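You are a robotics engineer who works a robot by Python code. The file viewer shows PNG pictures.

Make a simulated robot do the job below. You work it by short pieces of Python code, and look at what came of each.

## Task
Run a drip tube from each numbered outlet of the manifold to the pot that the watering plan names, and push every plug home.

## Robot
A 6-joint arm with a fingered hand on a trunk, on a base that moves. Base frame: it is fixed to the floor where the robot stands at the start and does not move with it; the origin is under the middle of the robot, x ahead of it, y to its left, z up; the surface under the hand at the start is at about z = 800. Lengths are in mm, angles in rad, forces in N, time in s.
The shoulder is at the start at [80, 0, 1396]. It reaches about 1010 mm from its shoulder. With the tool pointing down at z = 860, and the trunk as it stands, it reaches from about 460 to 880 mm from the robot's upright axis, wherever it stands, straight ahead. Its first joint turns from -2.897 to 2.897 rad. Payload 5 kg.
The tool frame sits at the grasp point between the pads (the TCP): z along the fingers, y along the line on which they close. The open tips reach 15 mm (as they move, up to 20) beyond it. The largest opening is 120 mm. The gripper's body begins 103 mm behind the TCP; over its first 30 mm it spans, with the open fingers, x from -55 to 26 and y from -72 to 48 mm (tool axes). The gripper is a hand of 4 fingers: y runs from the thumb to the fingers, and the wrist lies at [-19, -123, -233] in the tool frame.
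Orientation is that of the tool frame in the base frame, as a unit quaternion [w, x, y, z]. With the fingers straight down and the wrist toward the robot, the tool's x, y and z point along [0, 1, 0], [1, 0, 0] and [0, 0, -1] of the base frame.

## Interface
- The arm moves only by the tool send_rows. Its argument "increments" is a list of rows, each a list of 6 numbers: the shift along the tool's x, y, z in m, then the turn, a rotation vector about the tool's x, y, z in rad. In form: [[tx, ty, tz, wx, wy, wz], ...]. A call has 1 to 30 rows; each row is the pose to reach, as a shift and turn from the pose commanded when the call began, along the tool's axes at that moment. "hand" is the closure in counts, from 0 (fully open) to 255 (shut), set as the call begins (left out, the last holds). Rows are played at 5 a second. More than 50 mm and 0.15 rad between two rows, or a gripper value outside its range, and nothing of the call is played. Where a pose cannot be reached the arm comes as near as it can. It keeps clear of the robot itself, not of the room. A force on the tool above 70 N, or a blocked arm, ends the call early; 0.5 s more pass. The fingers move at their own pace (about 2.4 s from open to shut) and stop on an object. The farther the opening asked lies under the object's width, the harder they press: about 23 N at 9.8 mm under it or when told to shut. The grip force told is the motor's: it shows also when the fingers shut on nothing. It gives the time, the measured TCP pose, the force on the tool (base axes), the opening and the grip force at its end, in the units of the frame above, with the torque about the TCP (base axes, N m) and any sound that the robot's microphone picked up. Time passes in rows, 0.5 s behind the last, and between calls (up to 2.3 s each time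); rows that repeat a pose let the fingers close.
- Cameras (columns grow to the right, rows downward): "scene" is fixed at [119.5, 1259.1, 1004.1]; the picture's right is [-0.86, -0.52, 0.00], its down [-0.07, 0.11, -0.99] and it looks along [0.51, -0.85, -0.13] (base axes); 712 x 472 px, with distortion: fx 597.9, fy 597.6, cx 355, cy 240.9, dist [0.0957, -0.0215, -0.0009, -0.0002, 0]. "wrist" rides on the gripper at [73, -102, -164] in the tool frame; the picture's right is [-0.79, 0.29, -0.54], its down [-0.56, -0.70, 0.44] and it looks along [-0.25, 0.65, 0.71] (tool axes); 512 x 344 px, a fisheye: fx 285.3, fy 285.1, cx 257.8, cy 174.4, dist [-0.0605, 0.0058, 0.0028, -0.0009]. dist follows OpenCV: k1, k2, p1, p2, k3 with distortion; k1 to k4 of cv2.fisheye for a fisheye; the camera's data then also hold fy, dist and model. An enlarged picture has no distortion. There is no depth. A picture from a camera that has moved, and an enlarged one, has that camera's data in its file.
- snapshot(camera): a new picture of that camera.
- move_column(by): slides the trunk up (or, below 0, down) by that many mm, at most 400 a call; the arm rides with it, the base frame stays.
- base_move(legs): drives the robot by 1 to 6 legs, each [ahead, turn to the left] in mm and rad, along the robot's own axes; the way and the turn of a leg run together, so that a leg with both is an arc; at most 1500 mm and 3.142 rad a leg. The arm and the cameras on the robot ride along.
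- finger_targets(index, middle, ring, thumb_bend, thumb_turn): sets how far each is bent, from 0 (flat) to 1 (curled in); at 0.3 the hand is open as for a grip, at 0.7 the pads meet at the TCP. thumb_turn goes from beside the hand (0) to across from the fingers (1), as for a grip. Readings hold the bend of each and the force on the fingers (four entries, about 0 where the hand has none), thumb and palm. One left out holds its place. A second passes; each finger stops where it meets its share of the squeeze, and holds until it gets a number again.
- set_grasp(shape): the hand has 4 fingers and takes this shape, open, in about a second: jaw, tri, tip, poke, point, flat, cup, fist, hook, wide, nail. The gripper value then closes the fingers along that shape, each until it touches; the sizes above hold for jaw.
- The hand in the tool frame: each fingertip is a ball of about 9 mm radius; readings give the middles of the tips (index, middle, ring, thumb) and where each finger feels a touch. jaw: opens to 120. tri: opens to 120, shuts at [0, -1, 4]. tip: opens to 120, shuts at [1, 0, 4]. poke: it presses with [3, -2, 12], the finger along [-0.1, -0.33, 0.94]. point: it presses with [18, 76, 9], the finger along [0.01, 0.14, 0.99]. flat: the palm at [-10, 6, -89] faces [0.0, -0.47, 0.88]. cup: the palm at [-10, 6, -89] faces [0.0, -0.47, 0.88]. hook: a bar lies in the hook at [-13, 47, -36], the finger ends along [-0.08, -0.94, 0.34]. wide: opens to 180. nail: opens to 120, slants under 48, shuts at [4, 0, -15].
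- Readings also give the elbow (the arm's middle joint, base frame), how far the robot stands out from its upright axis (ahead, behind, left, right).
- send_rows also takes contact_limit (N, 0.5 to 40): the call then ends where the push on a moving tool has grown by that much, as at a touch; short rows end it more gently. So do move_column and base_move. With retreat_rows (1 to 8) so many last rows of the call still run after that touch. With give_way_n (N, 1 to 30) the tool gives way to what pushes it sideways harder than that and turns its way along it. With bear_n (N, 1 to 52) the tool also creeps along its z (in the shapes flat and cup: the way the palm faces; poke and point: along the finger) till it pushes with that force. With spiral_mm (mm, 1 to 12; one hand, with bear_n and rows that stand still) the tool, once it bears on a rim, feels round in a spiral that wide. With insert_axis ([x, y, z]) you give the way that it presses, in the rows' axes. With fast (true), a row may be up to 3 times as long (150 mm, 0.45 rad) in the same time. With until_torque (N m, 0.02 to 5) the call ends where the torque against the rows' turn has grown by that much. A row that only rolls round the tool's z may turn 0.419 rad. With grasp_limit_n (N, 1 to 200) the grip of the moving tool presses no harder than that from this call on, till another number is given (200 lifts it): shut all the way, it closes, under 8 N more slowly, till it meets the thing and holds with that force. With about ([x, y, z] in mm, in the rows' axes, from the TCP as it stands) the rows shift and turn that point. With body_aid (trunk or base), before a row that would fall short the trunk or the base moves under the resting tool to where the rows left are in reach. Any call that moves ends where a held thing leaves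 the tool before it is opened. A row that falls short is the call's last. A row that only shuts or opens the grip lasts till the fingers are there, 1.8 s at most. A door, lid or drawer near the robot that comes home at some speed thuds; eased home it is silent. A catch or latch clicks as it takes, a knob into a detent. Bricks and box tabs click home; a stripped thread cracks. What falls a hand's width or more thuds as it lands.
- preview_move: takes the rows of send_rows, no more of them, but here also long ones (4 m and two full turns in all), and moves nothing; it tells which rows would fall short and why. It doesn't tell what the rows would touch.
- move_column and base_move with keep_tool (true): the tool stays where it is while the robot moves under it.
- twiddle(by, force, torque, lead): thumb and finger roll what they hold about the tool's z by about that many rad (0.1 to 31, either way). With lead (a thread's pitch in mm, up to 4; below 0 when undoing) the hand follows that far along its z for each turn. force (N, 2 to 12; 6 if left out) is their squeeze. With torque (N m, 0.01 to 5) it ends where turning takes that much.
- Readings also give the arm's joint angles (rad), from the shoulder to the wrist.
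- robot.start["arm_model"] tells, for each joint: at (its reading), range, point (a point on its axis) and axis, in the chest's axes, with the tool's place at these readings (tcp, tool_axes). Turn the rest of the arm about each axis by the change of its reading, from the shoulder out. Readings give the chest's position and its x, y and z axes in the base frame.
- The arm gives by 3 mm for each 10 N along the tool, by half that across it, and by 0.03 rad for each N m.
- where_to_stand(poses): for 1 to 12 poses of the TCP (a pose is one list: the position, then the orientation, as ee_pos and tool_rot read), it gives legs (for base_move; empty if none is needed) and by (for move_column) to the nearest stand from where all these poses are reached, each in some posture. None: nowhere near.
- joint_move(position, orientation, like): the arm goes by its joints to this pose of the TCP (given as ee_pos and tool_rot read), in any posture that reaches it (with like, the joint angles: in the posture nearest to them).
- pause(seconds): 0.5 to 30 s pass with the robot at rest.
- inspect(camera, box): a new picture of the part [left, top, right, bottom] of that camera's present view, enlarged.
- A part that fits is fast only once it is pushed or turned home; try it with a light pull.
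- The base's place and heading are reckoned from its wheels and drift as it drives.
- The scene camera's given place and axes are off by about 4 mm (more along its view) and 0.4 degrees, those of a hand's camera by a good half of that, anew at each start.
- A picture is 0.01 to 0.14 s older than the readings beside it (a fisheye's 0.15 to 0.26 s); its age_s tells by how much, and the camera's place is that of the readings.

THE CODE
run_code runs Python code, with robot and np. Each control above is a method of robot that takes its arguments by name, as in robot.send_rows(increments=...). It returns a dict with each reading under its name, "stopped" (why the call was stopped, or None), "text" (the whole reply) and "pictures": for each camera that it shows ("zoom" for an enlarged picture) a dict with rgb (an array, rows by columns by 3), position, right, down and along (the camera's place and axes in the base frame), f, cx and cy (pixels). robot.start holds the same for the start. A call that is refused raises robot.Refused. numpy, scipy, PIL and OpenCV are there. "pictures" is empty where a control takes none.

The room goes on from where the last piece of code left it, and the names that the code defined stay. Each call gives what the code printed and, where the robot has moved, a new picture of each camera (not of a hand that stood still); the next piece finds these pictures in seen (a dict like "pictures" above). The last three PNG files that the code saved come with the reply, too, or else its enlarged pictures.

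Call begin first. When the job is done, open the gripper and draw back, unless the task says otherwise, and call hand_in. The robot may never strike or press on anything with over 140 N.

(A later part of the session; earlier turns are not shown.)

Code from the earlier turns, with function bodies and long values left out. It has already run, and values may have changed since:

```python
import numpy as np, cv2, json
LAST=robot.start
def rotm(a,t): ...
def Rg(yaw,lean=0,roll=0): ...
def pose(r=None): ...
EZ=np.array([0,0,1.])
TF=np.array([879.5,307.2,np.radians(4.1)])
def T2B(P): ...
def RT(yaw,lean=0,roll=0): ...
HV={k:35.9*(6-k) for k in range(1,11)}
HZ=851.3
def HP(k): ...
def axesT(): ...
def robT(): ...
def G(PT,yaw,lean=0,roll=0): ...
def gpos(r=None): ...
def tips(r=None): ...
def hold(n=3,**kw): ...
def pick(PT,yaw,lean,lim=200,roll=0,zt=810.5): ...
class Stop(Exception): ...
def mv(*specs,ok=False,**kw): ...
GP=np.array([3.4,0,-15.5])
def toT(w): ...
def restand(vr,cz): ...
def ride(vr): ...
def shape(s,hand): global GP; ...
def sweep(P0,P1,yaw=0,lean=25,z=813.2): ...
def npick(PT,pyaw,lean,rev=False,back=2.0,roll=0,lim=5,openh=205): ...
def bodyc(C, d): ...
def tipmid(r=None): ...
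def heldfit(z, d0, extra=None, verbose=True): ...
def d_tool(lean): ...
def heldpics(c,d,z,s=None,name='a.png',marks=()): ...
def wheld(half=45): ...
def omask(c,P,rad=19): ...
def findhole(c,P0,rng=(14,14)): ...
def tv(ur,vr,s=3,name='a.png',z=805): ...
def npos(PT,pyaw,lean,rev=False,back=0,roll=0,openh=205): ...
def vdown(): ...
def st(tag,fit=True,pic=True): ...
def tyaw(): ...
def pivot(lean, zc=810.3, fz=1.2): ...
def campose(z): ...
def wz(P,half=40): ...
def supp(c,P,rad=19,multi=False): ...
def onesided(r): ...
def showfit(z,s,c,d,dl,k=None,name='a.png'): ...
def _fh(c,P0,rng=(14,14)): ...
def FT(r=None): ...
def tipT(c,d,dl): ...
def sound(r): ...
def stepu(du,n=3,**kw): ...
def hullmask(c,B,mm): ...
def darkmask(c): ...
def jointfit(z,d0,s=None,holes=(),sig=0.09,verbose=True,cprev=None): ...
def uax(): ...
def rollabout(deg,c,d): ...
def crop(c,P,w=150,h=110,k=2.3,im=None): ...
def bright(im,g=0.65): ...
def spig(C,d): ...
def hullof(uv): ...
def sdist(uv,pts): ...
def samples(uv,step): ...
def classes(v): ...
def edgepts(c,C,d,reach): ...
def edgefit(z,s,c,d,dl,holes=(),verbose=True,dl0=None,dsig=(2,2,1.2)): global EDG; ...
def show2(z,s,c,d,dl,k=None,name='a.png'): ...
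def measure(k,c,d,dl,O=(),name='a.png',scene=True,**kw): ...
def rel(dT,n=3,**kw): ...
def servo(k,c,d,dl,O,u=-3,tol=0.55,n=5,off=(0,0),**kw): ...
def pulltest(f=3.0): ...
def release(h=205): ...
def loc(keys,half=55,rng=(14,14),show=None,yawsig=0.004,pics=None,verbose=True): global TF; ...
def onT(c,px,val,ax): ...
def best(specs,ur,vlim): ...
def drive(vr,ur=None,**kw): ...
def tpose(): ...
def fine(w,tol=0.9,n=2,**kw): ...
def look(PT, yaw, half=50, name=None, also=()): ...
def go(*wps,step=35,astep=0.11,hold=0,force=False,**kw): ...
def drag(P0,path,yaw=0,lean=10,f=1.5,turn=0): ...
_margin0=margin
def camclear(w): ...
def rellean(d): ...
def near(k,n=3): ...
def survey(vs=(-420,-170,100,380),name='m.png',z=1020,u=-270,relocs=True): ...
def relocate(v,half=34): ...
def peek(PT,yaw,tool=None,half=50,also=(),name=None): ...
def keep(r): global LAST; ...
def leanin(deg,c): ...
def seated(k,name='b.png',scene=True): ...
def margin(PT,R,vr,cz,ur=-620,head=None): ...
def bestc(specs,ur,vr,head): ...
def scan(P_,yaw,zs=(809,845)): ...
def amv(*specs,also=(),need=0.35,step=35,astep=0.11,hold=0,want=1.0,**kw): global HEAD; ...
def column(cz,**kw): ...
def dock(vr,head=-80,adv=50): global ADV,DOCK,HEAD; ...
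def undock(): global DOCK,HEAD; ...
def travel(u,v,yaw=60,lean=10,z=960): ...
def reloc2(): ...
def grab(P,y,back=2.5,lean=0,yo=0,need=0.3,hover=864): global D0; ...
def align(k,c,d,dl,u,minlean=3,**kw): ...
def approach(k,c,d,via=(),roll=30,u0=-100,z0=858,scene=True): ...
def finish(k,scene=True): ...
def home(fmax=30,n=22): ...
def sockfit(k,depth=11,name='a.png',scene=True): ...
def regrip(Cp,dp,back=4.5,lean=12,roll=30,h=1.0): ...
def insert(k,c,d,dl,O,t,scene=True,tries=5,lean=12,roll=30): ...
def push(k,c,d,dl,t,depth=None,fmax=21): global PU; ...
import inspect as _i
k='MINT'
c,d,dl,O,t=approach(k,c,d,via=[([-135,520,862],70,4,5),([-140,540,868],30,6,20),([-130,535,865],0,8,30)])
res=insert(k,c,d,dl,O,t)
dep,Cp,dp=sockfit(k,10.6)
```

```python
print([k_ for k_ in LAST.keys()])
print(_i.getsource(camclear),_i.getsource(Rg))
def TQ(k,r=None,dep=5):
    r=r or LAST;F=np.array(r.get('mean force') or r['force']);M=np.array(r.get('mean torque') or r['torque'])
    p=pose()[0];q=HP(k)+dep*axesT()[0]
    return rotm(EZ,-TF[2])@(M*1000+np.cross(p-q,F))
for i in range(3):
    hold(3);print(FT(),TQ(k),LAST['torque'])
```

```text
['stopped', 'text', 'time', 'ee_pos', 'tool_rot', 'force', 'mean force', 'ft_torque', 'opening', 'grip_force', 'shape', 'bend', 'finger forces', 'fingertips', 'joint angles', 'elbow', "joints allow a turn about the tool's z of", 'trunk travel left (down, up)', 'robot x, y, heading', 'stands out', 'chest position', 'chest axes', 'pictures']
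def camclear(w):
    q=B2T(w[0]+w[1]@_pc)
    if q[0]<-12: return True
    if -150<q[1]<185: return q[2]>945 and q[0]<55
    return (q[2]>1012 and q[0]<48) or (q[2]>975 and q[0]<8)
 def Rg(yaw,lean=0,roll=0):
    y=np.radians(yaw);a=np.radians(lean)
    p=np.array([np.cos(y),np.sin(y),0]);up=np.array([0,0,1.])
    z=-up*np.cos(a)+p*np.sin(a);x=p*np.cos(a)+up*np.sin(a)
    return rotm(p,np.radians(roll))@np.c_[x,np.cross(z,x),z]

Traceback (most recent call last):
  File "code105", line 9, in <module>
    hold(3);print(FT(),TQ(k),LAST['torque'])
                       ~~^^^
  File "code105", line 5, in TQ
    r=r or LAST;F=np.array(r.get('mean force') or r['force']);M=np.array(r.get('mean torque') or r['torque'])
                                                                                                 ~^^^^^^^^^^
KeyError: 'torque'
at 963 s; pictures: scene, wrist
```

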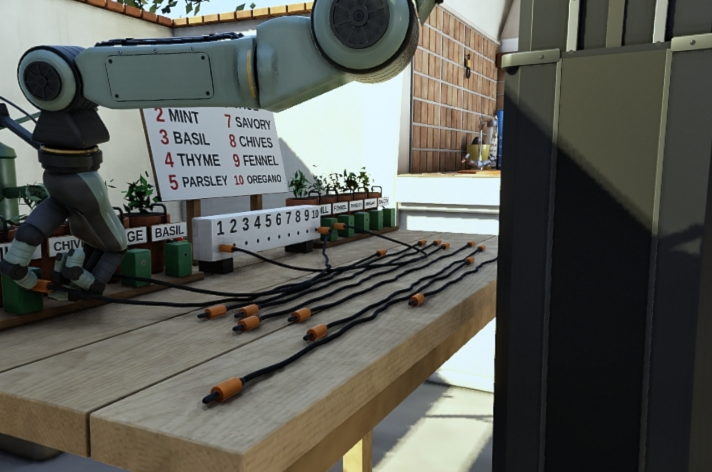

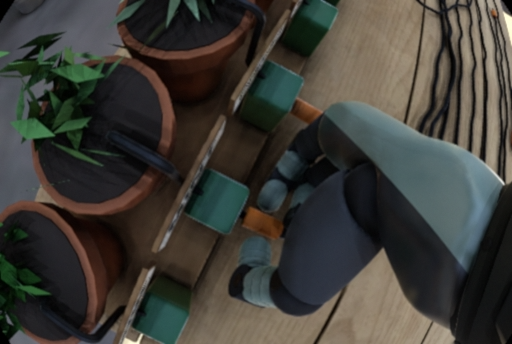

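```python
def TQ(k,r=None,dep=5):
    r=r or LAST;F=np.array(r.get('mean force') or r['force']);M=np.array(r['ft_torque'])
    p=pose()[0];q=HP(k)+dep*axesT()[0]
    return rotm(EZ,-TF[2])@(M*1000+np.cross(p-q,F))
for i in range(4):
    hold(3);print(FT(),TQ(k),LAST['ft_torque'])
print(LAST['fingertips'])
regrip(Cp,dp,back=5)
for i in range(3):
    hold(3);print(FT(),TQ(k),LAST['ft_torque'])
print(LAST['fingertips'],[l for l in LAST['text'].split('\n') if 'touch' in l])
```

```text
[ 0.06  0.07 -0.01] [ 2.82 18.75  8.1 ] [0.0, 0.02, 0.01]
[-0.74 -0.08  0.38] [ 1.27 21.1   7.12] [0.0, 0.0, 0.0]
[-0.21  0.05  0.01] [  2.69  23.6  -19.67] [0.0, 0.02, -0.02]
[-0.08 -0.17 -0.09] [-22.55  10.95  14.55] [-0.02, 0.01, 0.01]
[[5.0, 22.8, -15.2], [-12.0, -3.9, -56.2], [-32.3, -7.8, -66.5], [3.5, -22.4, -17.3]]
regrip 6.8 23.1 [-1.01 -1.2   0.08]
[-0.42 -1.02 -0.16] [-35.61  13.55   2.58] [-0.02, 0.01, -0.03]
[-0.28 -0.85  0.2 ] [ -1.44  19.42 -33.14] [0.01, 0.01, -0.06]
[-0.5  -0.87  0.  ] [  0.92  56.7  -31.5 ] [0.01, 0.05, -0.06]
[[5.1, 11.1, -15.0], [-11.0, -2.3, -69.1], [-34.3, -4.2, -77.6], [2.8, -15.1, -17.4]] ['touch: [[4.8, 4.0, -13.8], -, -, [2.8, -9.4, -15.1]]']
at 975 s; pictures: scene, wrist
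```

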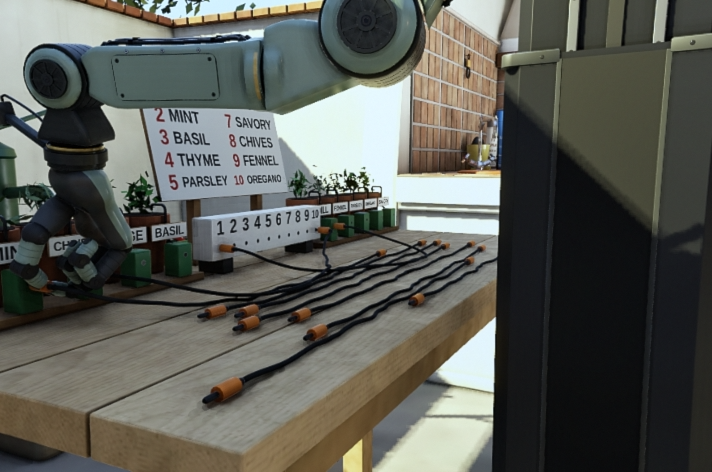

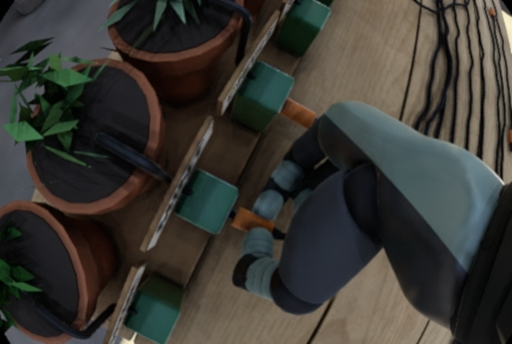

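```python
def home(fmax=24,n=22,kk=None):
    kk=k if kk is None else kk;log=[]
    for i in range(n):
        f=FT();M=TQ(kk)-[0,12,0];e=np.array([-M[2],M[1]])/26
        side=np.clip(0.22*e,-1.0,1.0)*(np.hypot(*e)>1.3)
        side=np.where((side*f[1:]<0)&(np.abs(f[1:])>7),0,side)
        du=0 if (np.hypot(*e)>4 and f[0]<-10 and side.any() or f[0]<-fmax) else (2 if f[0]>-6 else 1.3)
        if du==0 and not side.any(): break
        r=rel([du,*side],2);f=FT();M=TQ(kk);log.append('%.1f(%.1f,%.1f|%d,%d)'%(-f[0],f[1],f[2],M[1],M[2]))
        if any('snap' in s or 'click' in s for s in sound(r)): print(' '.join(log),sound(r));return 'snap'
        if r['stopped']: raise Stop(r['stopped'])
    print(' '.join(log));return 'blocked'
res=home(22,16);print(res,LAST['fingertips'])
if res=='snap': print(finish(k))
```

```text
2.4(-1.5,0.2|22,46) 5.8(-1.0,0.1|17,-19) 9.8(-1.9,0.3|28,19) 13.0(-1.3,1.5|89,-49) 14.5(-1.3,0.5|76,-113) 13.4(-2.2,0.1|86,-56) 13.6(-2.5,-0.3|42,-47) 9.1(-2.8,-1.9|8,-21) ['heard: snap']
snap [[5.4, 10.9, -14.0], [-11.0, -2.3, -69.1], [-34.3, -4.2, -77.6], [3.1, -14.8, -17.0]]
pull [ 4.14 -3.03 -2.86] []
loc ['THYME', 6, 7, 8, 9] shift [-2.79  2.14] yaw 5.2 maxres 2.2
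True
at 993 s; pictures: scene, wrist, b.png
```

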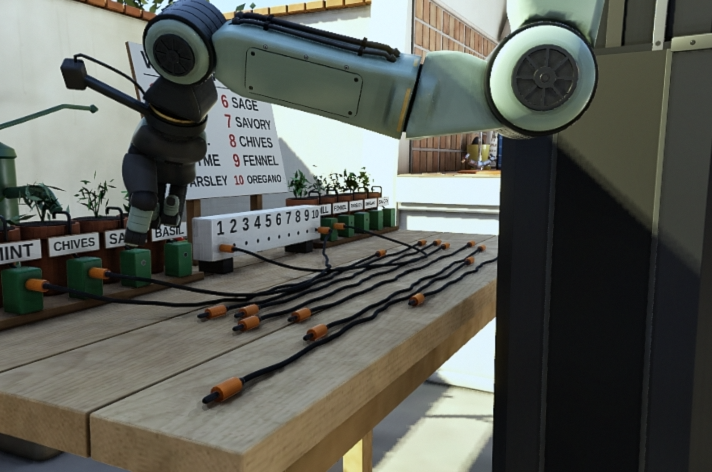

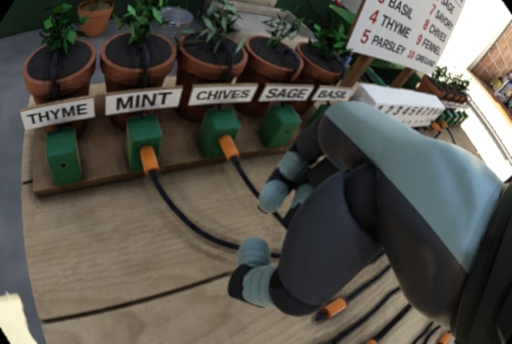

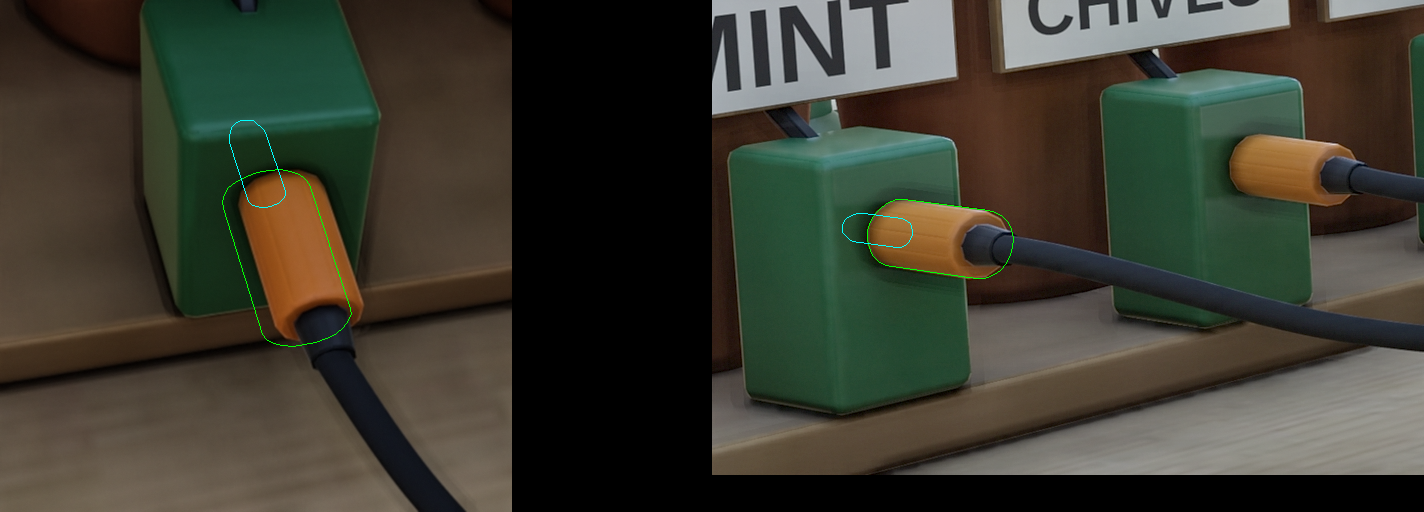

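```python
cs=survey(vs=(-250,50,380))
```

```text
loc ['SAGE'] shift [ 4.21 -4.21] yaw 5.2 maxres 0.0
loc ['BASIL', 2, 3, 4] shift [-4.11 -2.65] yaw 5.35 maxres 0.3
loc [8, 9, 6, 7, 8, 9] shift [-3.95 -0.43] yaw 5.41 maxres 0.3
at 1002 s; pictures: scene, wrist, m.png
```

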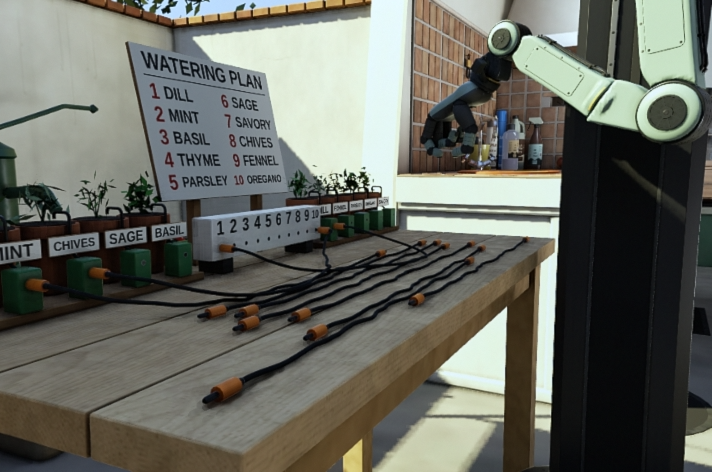

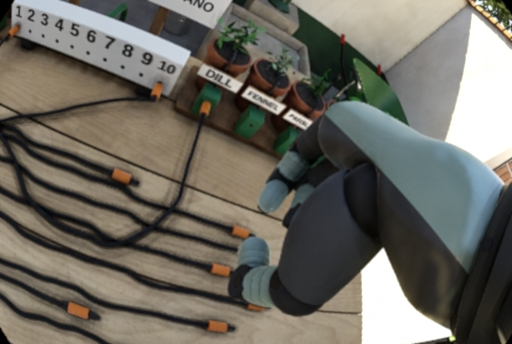

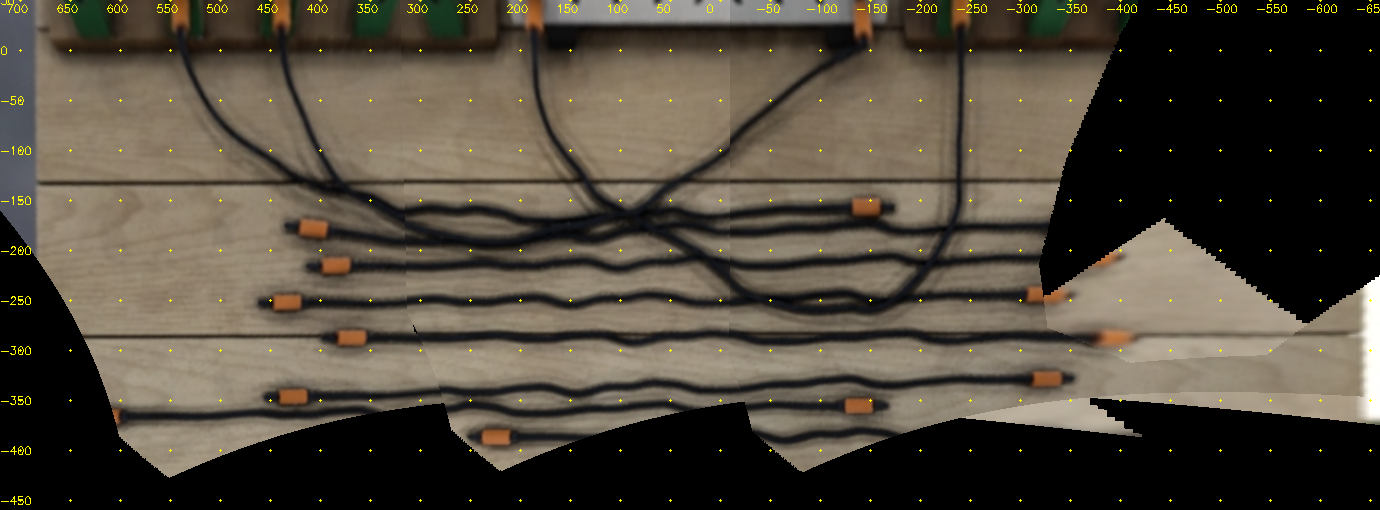

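```python
def sweep2(path,yaw=0,lean=25,z=813.2,lim=6):
    if LAST['shape']!='tip' or LAST['opening']>8: shape('tip',250)
    P0=path[0]
    amv(([P0[0]-10,P0[1],870],yaw,lean),([P0[0],P0[1],834],yaw,lean),also=[([*P,z],yaw,lean) for P in path],hold=2);fine(G([*P0,834],yaw,lean),1.0)
    r=mv(([*P0,z+1.5],yaw,lean),step=5,contact_limit=4,hold=1)
    p,R=pose();r=go((p-[0,0,max(0.3,gpos()[2]-z)],R),hold=3);print('sweep from',gpos(),r['mean force'])
    if r['mean force'][2]>2: p,R=pose();go((p+[0,0,1],R),hold=1)
    p,R=pose();r=go(*[(p+T2B([*P,0])-T2B([*P0,0]),R) for P in path[1:]],step=5,contact_limit=lim);print('to',gpos(),r['force'],r['stopped'])
    d=T2B([*path[-1],0])-T2B([*path[-2],0]);p,R=pose();d=d/np.linalg.norm(d);go((p-3*d+[0,0,4],R),(p-3*d+[0,0,50],R),step=20)
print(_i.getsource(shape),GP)
P,y=peek([-157,-146],-90,name='a.png');print(P,y,robT())
```

```text
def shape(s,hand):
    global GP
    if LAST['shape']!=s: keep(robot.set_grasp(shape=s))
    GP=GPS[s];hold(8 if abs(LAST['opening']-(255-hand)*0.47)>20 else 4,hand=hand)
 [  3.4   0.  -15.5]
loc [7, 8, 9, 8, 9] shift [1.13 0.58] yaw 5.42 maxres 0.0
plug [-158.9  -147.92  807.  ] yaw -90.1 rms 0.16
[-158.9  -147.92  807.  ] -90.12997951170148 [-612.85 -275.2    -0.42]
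at 1004 s; pictures: scene, wrist, a.png
```

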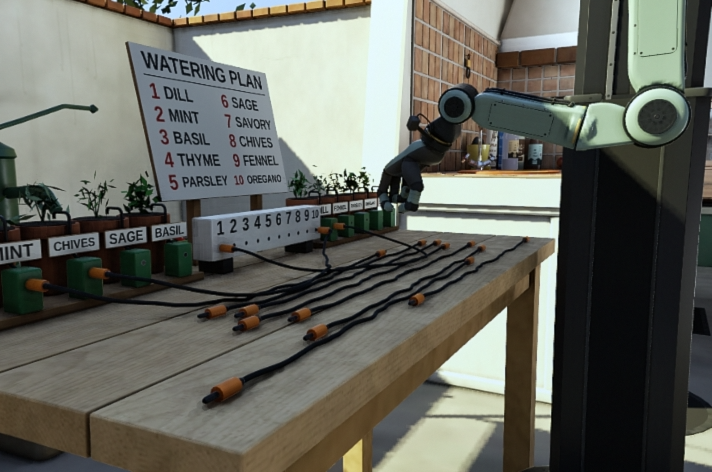

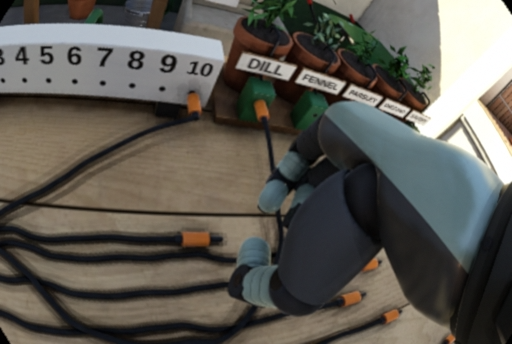

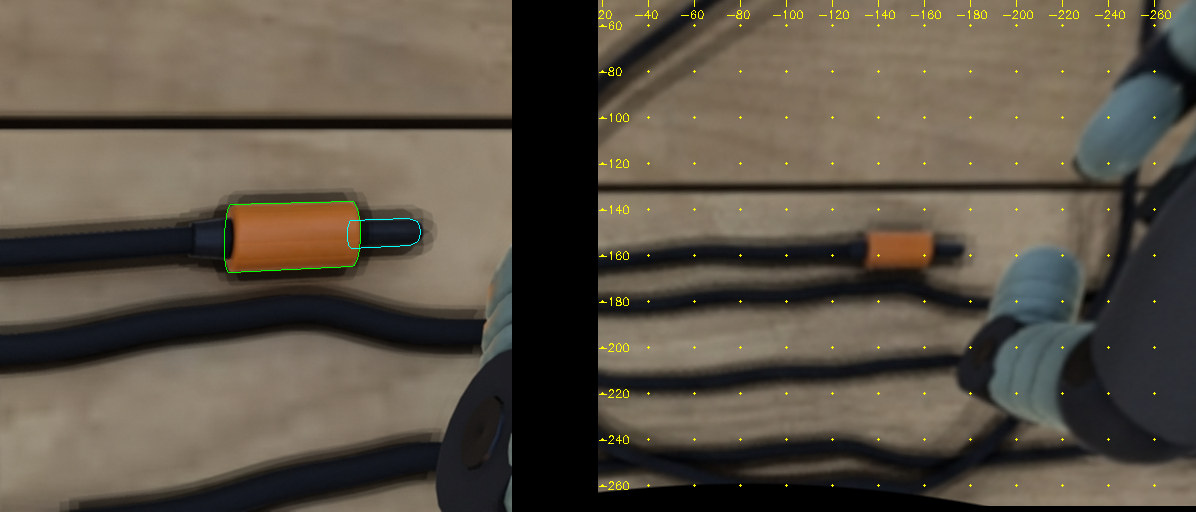

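```python
sweep2([(-160,-203),(-186,-196),(-186,-122)])
P,y=peek([-158,-147],-90,name='a.png');print(P,y,robT())
```

```text
sweep from [-159.28 -203.29  813.54] [-0.09, 0.0, -0.19]
to [-186.4  -121.79  813.23] [0.5, -1.7, 1.8] None
loc [7, 8, 9, 8, 9] shift [-0.65 -0.33] yaw 5.39 maxres 0.1
plug [-159.44 -147.52  807.  ] yaw -90.2 rms 0.17
[-159.44 -147.52  807.  ] -90.21882508516852 [-612.05 -275.23   -0.39]
at 1028 s; pictures: scene, wrist, a.png
```

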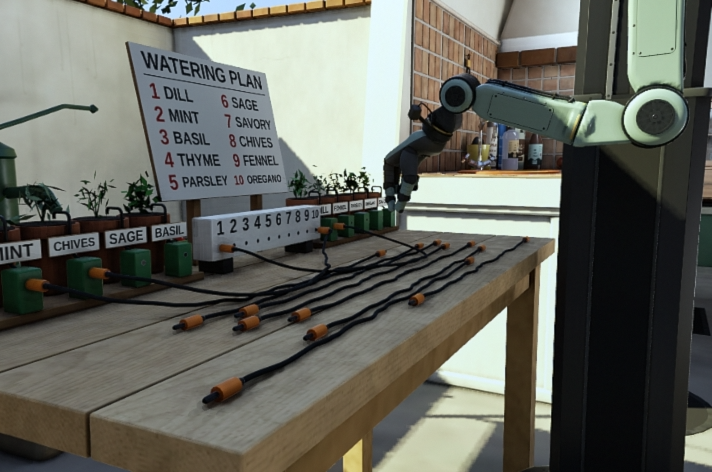

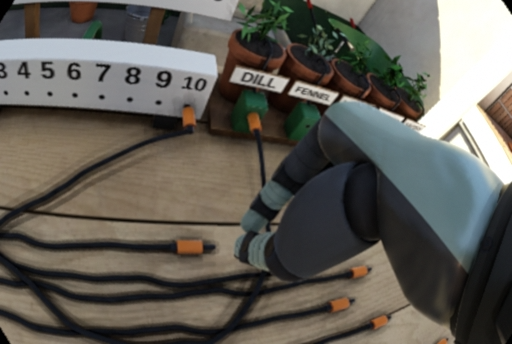

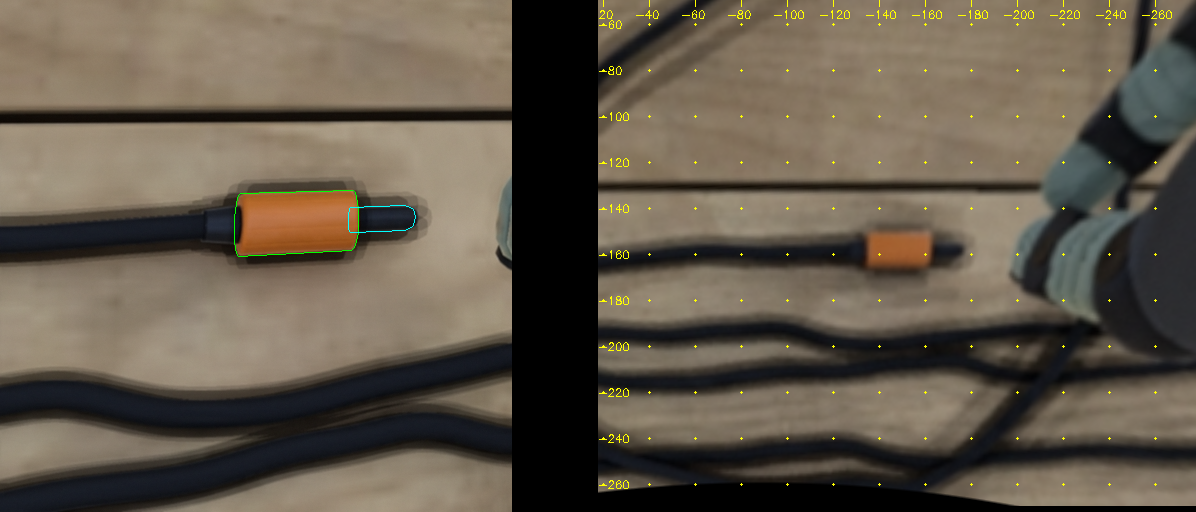

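```python
def dockm(specs,vrs,heads=(-80,),ur=-598):
    C=np.arange(1220,1561,10.)
    for h in heads:
        for vr in vrs:
            M=np.array([margin(*toT(G(*s)),vr+0*C,C,ur,h) for s in specs])
            print(h,vr,'best each',M.max(1).round(1),'cz',C[M.argmax(1)].astype(int))
sp=[([-159,-145,809],-90,0),([-159,-140,864],-90,0),([-150,-100,870],-45,5,10),([-130,50,870],0,8,30),([-100,143,858],0,8,30),([-10,143,853],0,12,30),([-10,143,853],0,2,30),([-95,123,905],15,10)]
shape('nail',205)
dockm(sp,[-100,-50,0,50,100],(-80,-60))
```

```text
-80 -100 best each [ 1.1 -0.2  1.4  3.   3.   3.   3.   3. ] cz [1550 1560 1560 1500 1490 1440 1470 1560]
-80 -50 best each [ 1.3 -0.   1.8  3.   3.   3.   3.   3. ] cz [1540 1560 1560 1490 1490 1440 1480 1550]
-80 0 best each [1.2 0.3 2.2 2.9 3.  3.  3.  3. ] cz [1530 1560 1560 1480 1480 1440 1480 1530]
-80 50 best each [1.1 0.7 2.8 2.9 3.  3.  3.  3. ] cz [1520 1560 1560 1480 1480 1440 1480 1500]
-80 100 best each [1. 1. 3. 3. 3. 3. 3. 3.] cz [1500 1550 1550 1480 1470 1430 1480 1470]
-60 -100 best each [1.1 0.  1.6 3.  3.  3.  3.  3. ] cz [1540 1560 1560 1500 1490 1430 1470 1550]
-60 -50 best each [1.1 0.3 2.1 3.  3.  3.  3.  3. ] cz [1530 1560 1560 1490 1480 1440 1470 1530]
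-60 0 best each [1.  0.7 2.6 3.  3.  3.  3.  3. ] cz [1520 1560 1560 1480 1480 1430 1480 1510]
-60 50 best each [1.1 1.  3.  3.  3.  3.  3.  3. ] cz [1500 1560 1560 1480 1470 1430 1470 1480]
-60 100 best each [0.9 0.9 3.  3.  3.  3.  3.  3. ] cz [1480 1540 1540 1470 1470 1430 1470 1450]
at 1033 s; pictures: scene, wrist
```

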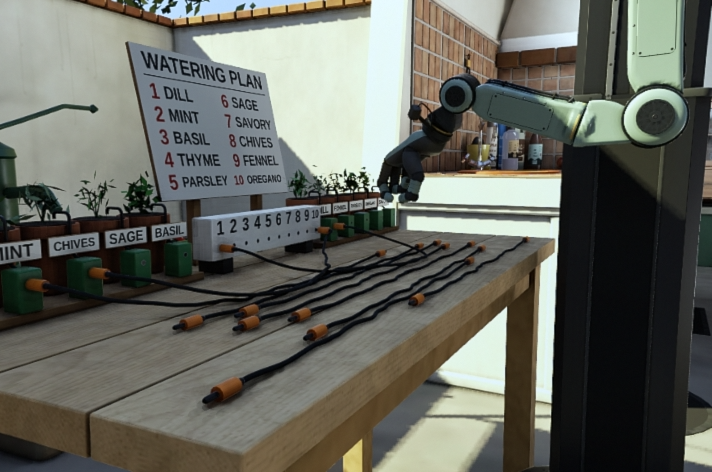

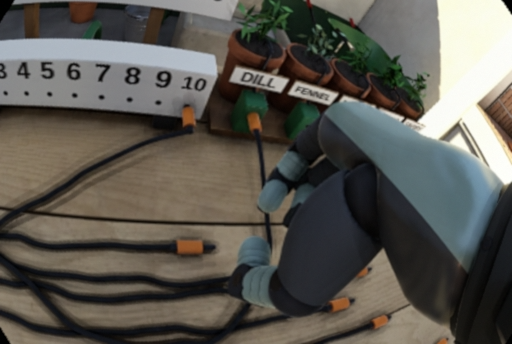

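```python
travel(-200,110,60,10,960)
dock(70,-80,22)
reloc2();print(robT(),gpos(),LAST['joint angles'])
```

```text
loc ['BASIL', 'SAGE'] shift [4.42 1.41] yaw 5.37 maxres 0.2
dock None [-598.31   73.08  -78.98] [-168.77   17.7   948.55]
loc ['FENNEL', 'PARSLEY', 'OREGANO', 'SAVORY', 'FENNEL', 'PARSLEY', 'OREGANO'] shift [4.54 9.44] yaw 6.26 maxres 0.9
[-597.74   73.53  -79.88] [-168.43   11.99  947.45] [0.106, -0.281, 0.0, 2.197, -0.574, -1.564, 1.251]
at 1055 s; pictures: scene, wrist, 1304_zoom.png, 1310_zoom.png, 1311_zoom.png
```

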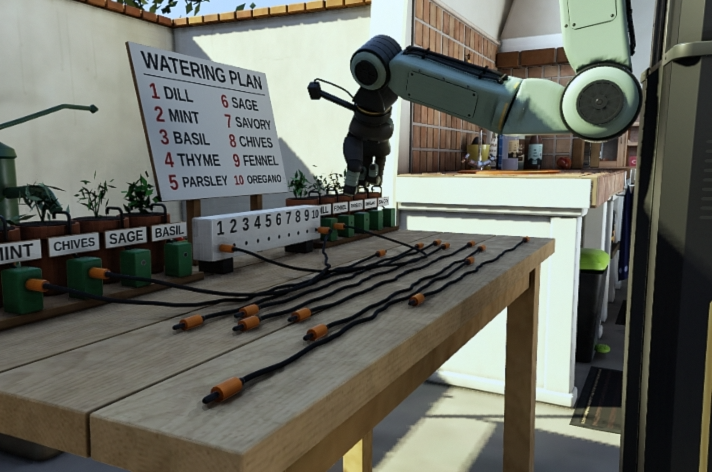

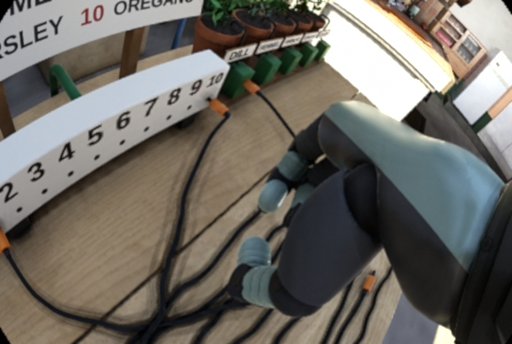

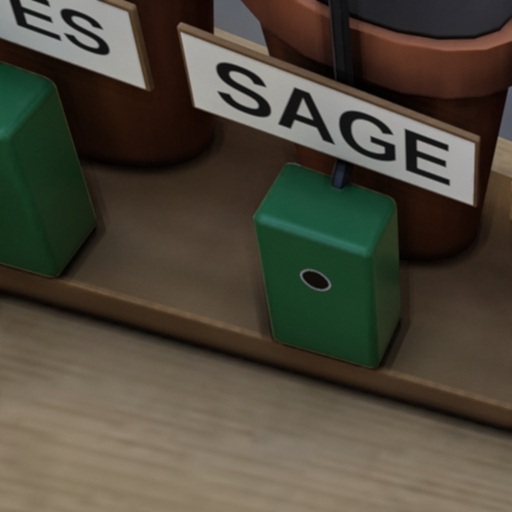

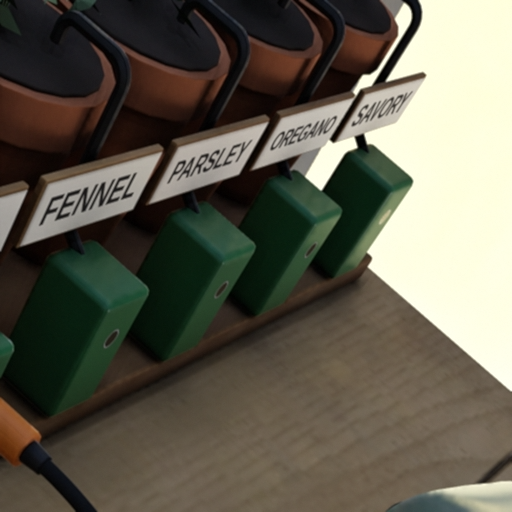

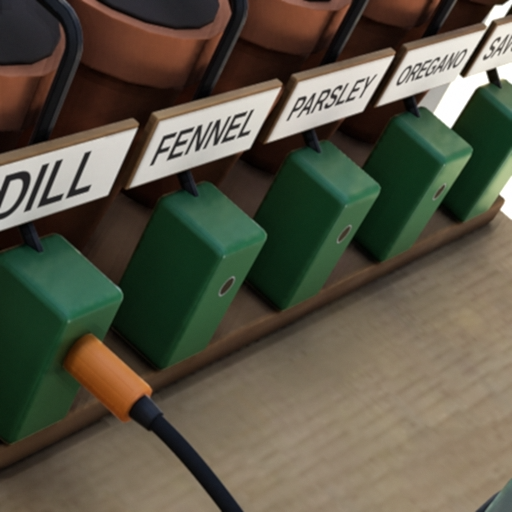

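```python
loc([3,8],half=45,rng=(14,14),yawsig=0.02)
mv(([-150,-40,915],-10,5),([-160,-100,890],-60,0),hold=1)
c,d,y=grab([-159.4,-147.5],-90.2)
print(c,d,gpos(),LAST['joint angles'])
```

```text
loc [2, 3, 4, 6, 7, 8, 9] shift [0.08 1.82] yaw 6.21 maxres 0.1
Traceback (most recent call last):
  File "code113", line 3, in <module>
    mv(([-150,-40,915],-10,5),([-160,-100,890],-60,0),hold=1)
    ~~^^^^^^^^^^^^^^^^^^^^^^^^^^^^^^^^^^^^^^^^^^^^^^^^^^^^^^^
  File "code27", line 4, in mv
    r=go(*[G(*s) for s in specs],**kw)
  File "code64", line 15, in go
    return _go(*wps,step=step,astep=astep,hold=hold,force=force,**kw)
  File "code5", line 34, in go
    if w>1.5 or zm<930: raise Exception(f'path not ok: err {w:.1f} elbow z {zm:.0f} q {q}')
                        ^^^^^^^^^^^^^^^^^^^^^^^^^^^^^^^^^^^^^^^^^^^^^^^^^^^^^^^^^^^^^^^^^^^
Exception: path not ok: err 35.8 elbow z 1073 q [ 0.41  0.15  0.    1.56 -0.52 -2.01  2.19]
at 1055 s; pictures: 1313_zoom.png, 1314_zoom.png
```

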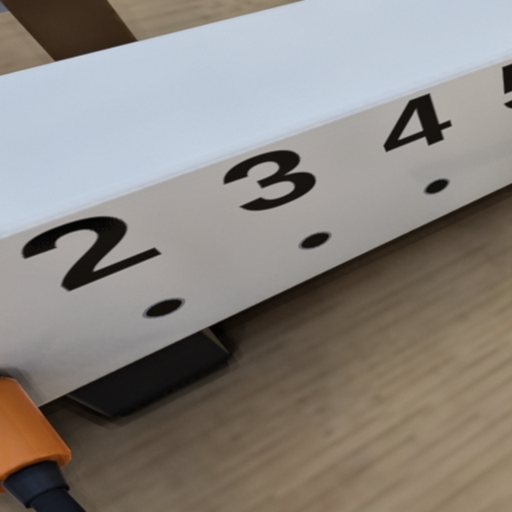

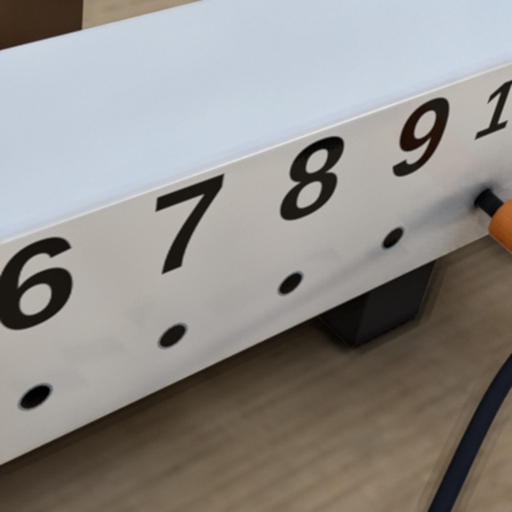

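```python
def todock():
    # from the pose left by dock() to one with good margins
    v=robT()[1];mv(([-125,v-90,900],5,8),hold=1)
todock()
amv(([-150,-100,875],-45,3),need=0.3)
c,d,y=grab([-159.4,-147.5],-90.2)
print(c,d,gpos(),LAST['joint angles'])
```

```text
stand [-597.96   71.16  -79.82] 1539.8
stand [-597.96   71.16  -79.82] 1559.8
Traceback (most recent call last):
  File "code114", line 7, in <module>
    c,d,y=grab([-159.4,-147.5],-90.2)
          ~~~~^^^^^^^^^^^^^^^^^^^^^^^
  File "code89", line 7, in grab
    amv(([*(Q-9*dv),hover],y+yo,0),also=low,hold=3,need=need)
    ~~~^^^^^^^^^^^^^^^^^^^^^^^^^^^^^^^^^^^^^^^^^^^^^^^^^^^^^^
  File "code85", line 15, in amv
    if nb<2: raise Stop('out of reach at %s'%gpos())
             ^^^^^^^^^^^^^^^^^^^^^^^^^^^^^^^^^^^^^^^
Stop: out of reach at [-160.26 -134.36  864.3 ]
at 1063 s; pictures: scene, wrist
```

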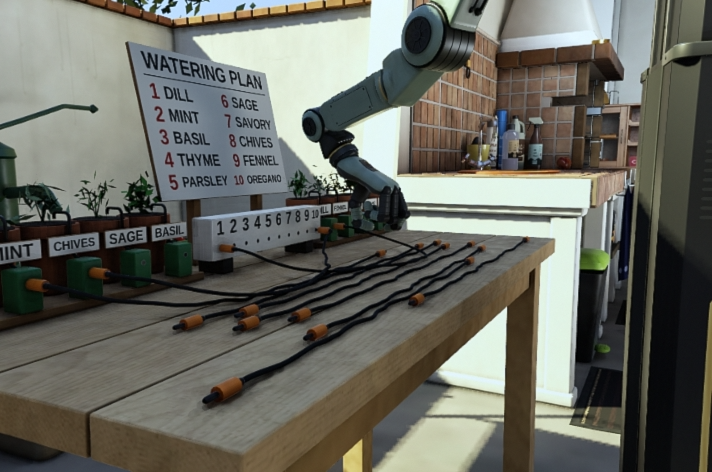

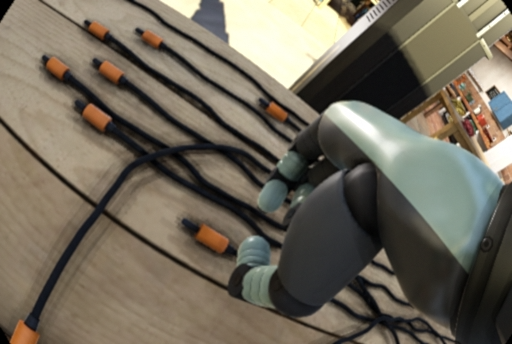

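```python
C=np.arange(1470,1561,10.)
for z in (864,850,838,820,809): print(z,margin(*toT(G([-159.4,-145,z],-90.2,0)),robT()[1]+0*C,C,robT()[0]).round(1))
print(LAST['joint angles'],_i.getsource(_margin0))
```

```text
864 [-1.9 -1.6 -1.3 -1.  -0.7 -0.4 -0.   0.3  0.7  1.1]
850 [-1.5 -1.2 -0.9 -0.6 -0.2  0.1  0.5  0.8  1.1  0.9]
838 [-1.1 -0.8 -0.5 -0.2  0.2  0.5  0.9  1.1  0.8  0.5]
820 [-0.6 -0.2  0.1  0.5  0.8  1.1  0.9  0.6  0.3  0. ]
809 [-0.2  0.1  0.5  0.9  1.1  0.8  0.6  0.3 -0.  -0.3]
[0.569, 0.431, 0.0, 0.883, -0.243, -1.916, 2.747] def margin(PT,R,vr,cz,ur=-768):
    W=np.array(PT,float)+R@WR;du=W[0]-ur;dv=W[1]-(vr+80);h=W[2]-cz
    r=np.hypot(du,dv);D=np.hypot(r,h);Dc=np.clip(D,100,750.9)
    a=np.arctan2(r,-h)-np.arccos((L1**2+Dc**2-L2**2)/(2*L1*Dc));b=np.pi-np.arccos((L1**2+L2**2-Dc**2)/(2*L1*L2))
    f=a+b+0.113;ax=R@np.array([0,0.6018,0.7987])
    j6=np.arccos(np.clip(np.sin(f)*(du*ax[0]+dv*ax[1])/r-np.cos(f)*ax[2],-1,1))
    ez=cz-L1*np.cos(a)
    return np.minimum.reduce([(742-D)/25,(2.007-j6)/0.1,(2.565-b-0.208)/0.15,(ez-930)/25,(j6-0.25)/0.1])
at 1063 s; pictures: none, as the robot has not moved
```

```python
mv(([-159.4,-136,850],-90.2,0));column(1532,keep_tool=True)
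c,d,y=grab([-159.4,-147.5],-90.2,hover=850,need=0.25)
print(c,d,gpos(),LAST['joint angles'])
```

```text
plug [-159.38 -148.85  807.  ] yaw -89.9 rms 0.25
bear [810.36 811.94] [-0.11, -0.01, 0.99] [2.3, 0.1, 0.1, 0.0, 0.0, 0.1]
shut 8.6 5.2 [810.84 812.16] [-1.77, -0.11, 3.19]
edge: plug-tips [-0.01 -0.27  3.13] ahead -0.2 rel -5.3/-10.9 | yaw -79.2 pitch 5.4 tipT [-152.64 -176.57  837.13] dl [0. 0. 0.] n [(68, 42)] cost 10.0
held 5.1 23.3
[  3.94  -1.92 -12.57] [ 0.98 -0.19 -0.09] [-159.56 -148.1   836.61] [0.59, 0.456, 0.0, 0.843, -0.253, -1.894, 2.73]
at 1077 s; pictures: scene, wrist, g.png
```

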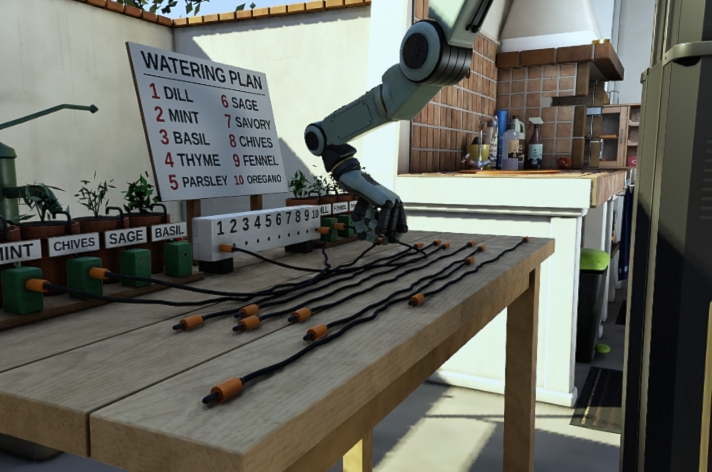

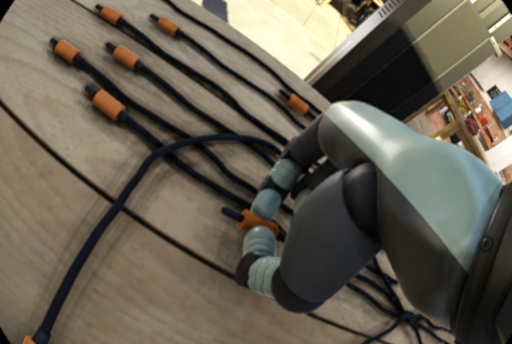

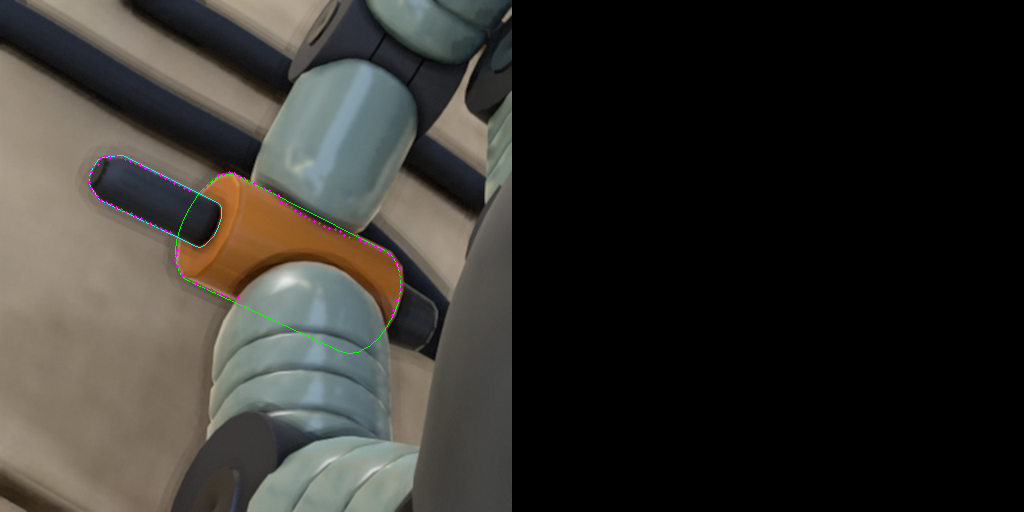

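```python
amv(([-152,-130,852],-65,3,5),([-142,-70,870],-28,5,15),([-135,20,878],-5,8,25),step=22,astep=0.08,need=0.2)
print(FT(),LAST['opening'])
k=2
c,d,dl,O,t=approach(k,c,d,via=[([-125,100,872],0,8,30)])
```

```text
[ 0.18 -0.22 -0.3 ] 5.4
loc [2, 3] shift [-0.51 -2.1 ] yaw 6.21 maxres 0.1
edge: plug-tips [-0.61 -1.18  3.68] ahead -0.2 rel 4.6/-4.0 | yaw 1.6 pitch 4.9 tipT [-69.92 148.52 860.09] dl [-0.06 -0.07 -0.05] n [(64, 46), (51, 3)] cost 13.3
edge: plug-tips [-0.86 -0.51  4.52] ahead -0.2 rel 7.7/-4.7 | yaw 2.1 pitch -2.0 tipT [-14.17 143.32 849.41] dl [ 0.58  0.41 -0.68] n [(67, 48), (50, 19)] cost 18.6
tip err [-3.5   0.25 -0.76]
at 1097 s; pictures: scene, wrist, b.png, a.png
```

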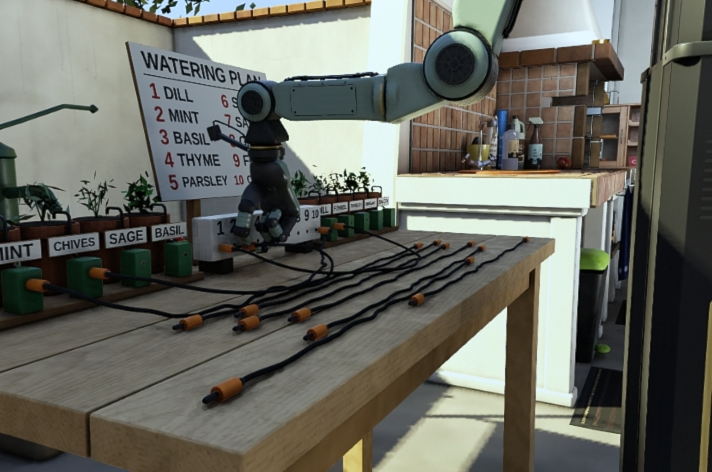

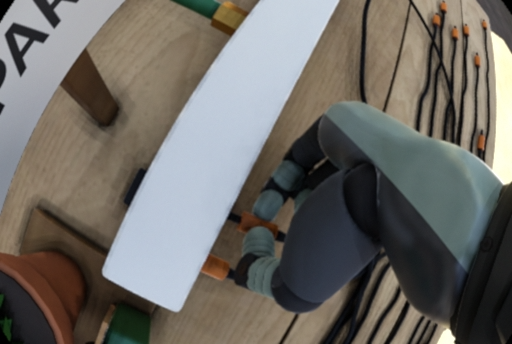

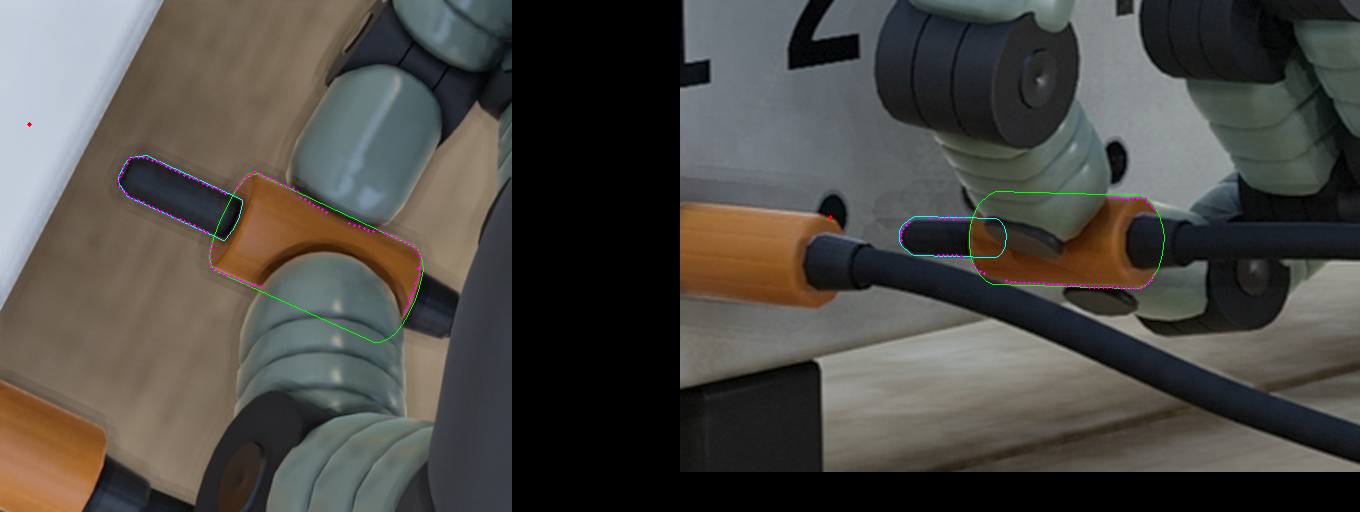

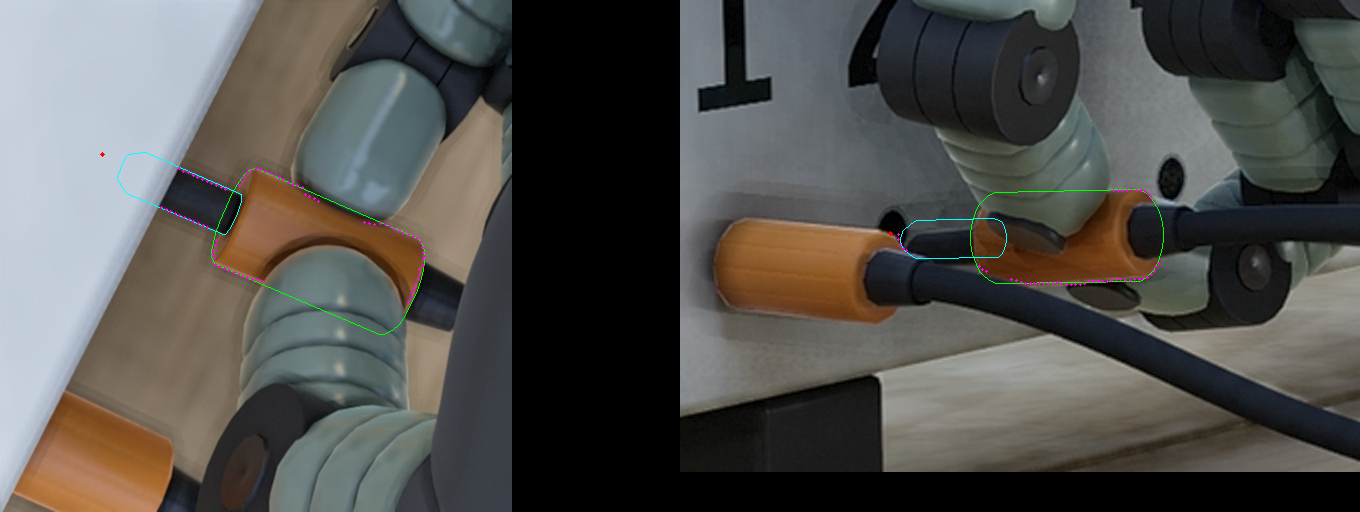

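```python
c,d,dl=measure(k,c,d,dl,O,name='b.png')
align(k,c,d,dl,-7)
c,d,dl,t=servo(k,c,d,dl,O,name='b.png',tol=0.8,n=4);print(t-[0,HV[k],HZ])
res=insert(k,c,d,dl,O,t);print(res)
```

```text
edge: plug-tips [-0.05 -0.78  4.38] ahead 0.9 rel 11.3/-3.7 | yaw 3.1 pitch -5.6 tipT [ -3.44 143.7  849.72] dl [0.13 0.18 0.19] n [(61, 21), (48, 4)] cost 13.7
edge: plug-tips [-1.22 -0.31  5.31] ahead -0.0 rel 12.5/-3.5 | yaw 0.3 pitch -1.3 tipT [ -8.02 142.87 850.75] dl [0.32 0.42 0.3 ] n [(62, 49), (51, 0)] cost 19.8
edge: plug-tips [-0.58 -0.85  4.57] ahead 0.5 rel 12.6/-3.9 | yaw 0.6 pitch -1.2 tipT [ -2.57 143.21 850.8 ] dl [0.23 0.24 0.01] n [(61, 40), (40, 5)] cost 18.2
[-2.57 -0.39 -0.5 ]
try 0 err [-2.57 -0.39 -0.5 ]
-0.2:-0.6 0.9:0.3 1.1:3.1 2.9:5.8 [-5.8  -0.36  0.99]
try 1 err [-4.25  0.26 -0.9 ]
-2.3:0.1 -0.6:-0.3 1.3:0.2 1.5:2.6 1.7:5.4 [-5.41 -0.91  0.16]
try 2 err [-1.64 -0.53  1.13]
-0.7:-0.3 0.8:1.5 1.1:4.5 [-4.48 -0.41  0.39]
try 3 err [-2.77 -0.59 -1.4 ]
-1.3:-0.1 0.5:-0.3 0.7:1.1 0.9:4.6 [-4.55 -0.34  0.28]
try 4 err [-3.79  1.32  1.29]
-3.3:0.4 -0.8:2.3 -0.6:5.0 [-5.   -0.65  0.38]
blocked
at 1157 s; pictures: scene, wrist, b.png, a.png
```

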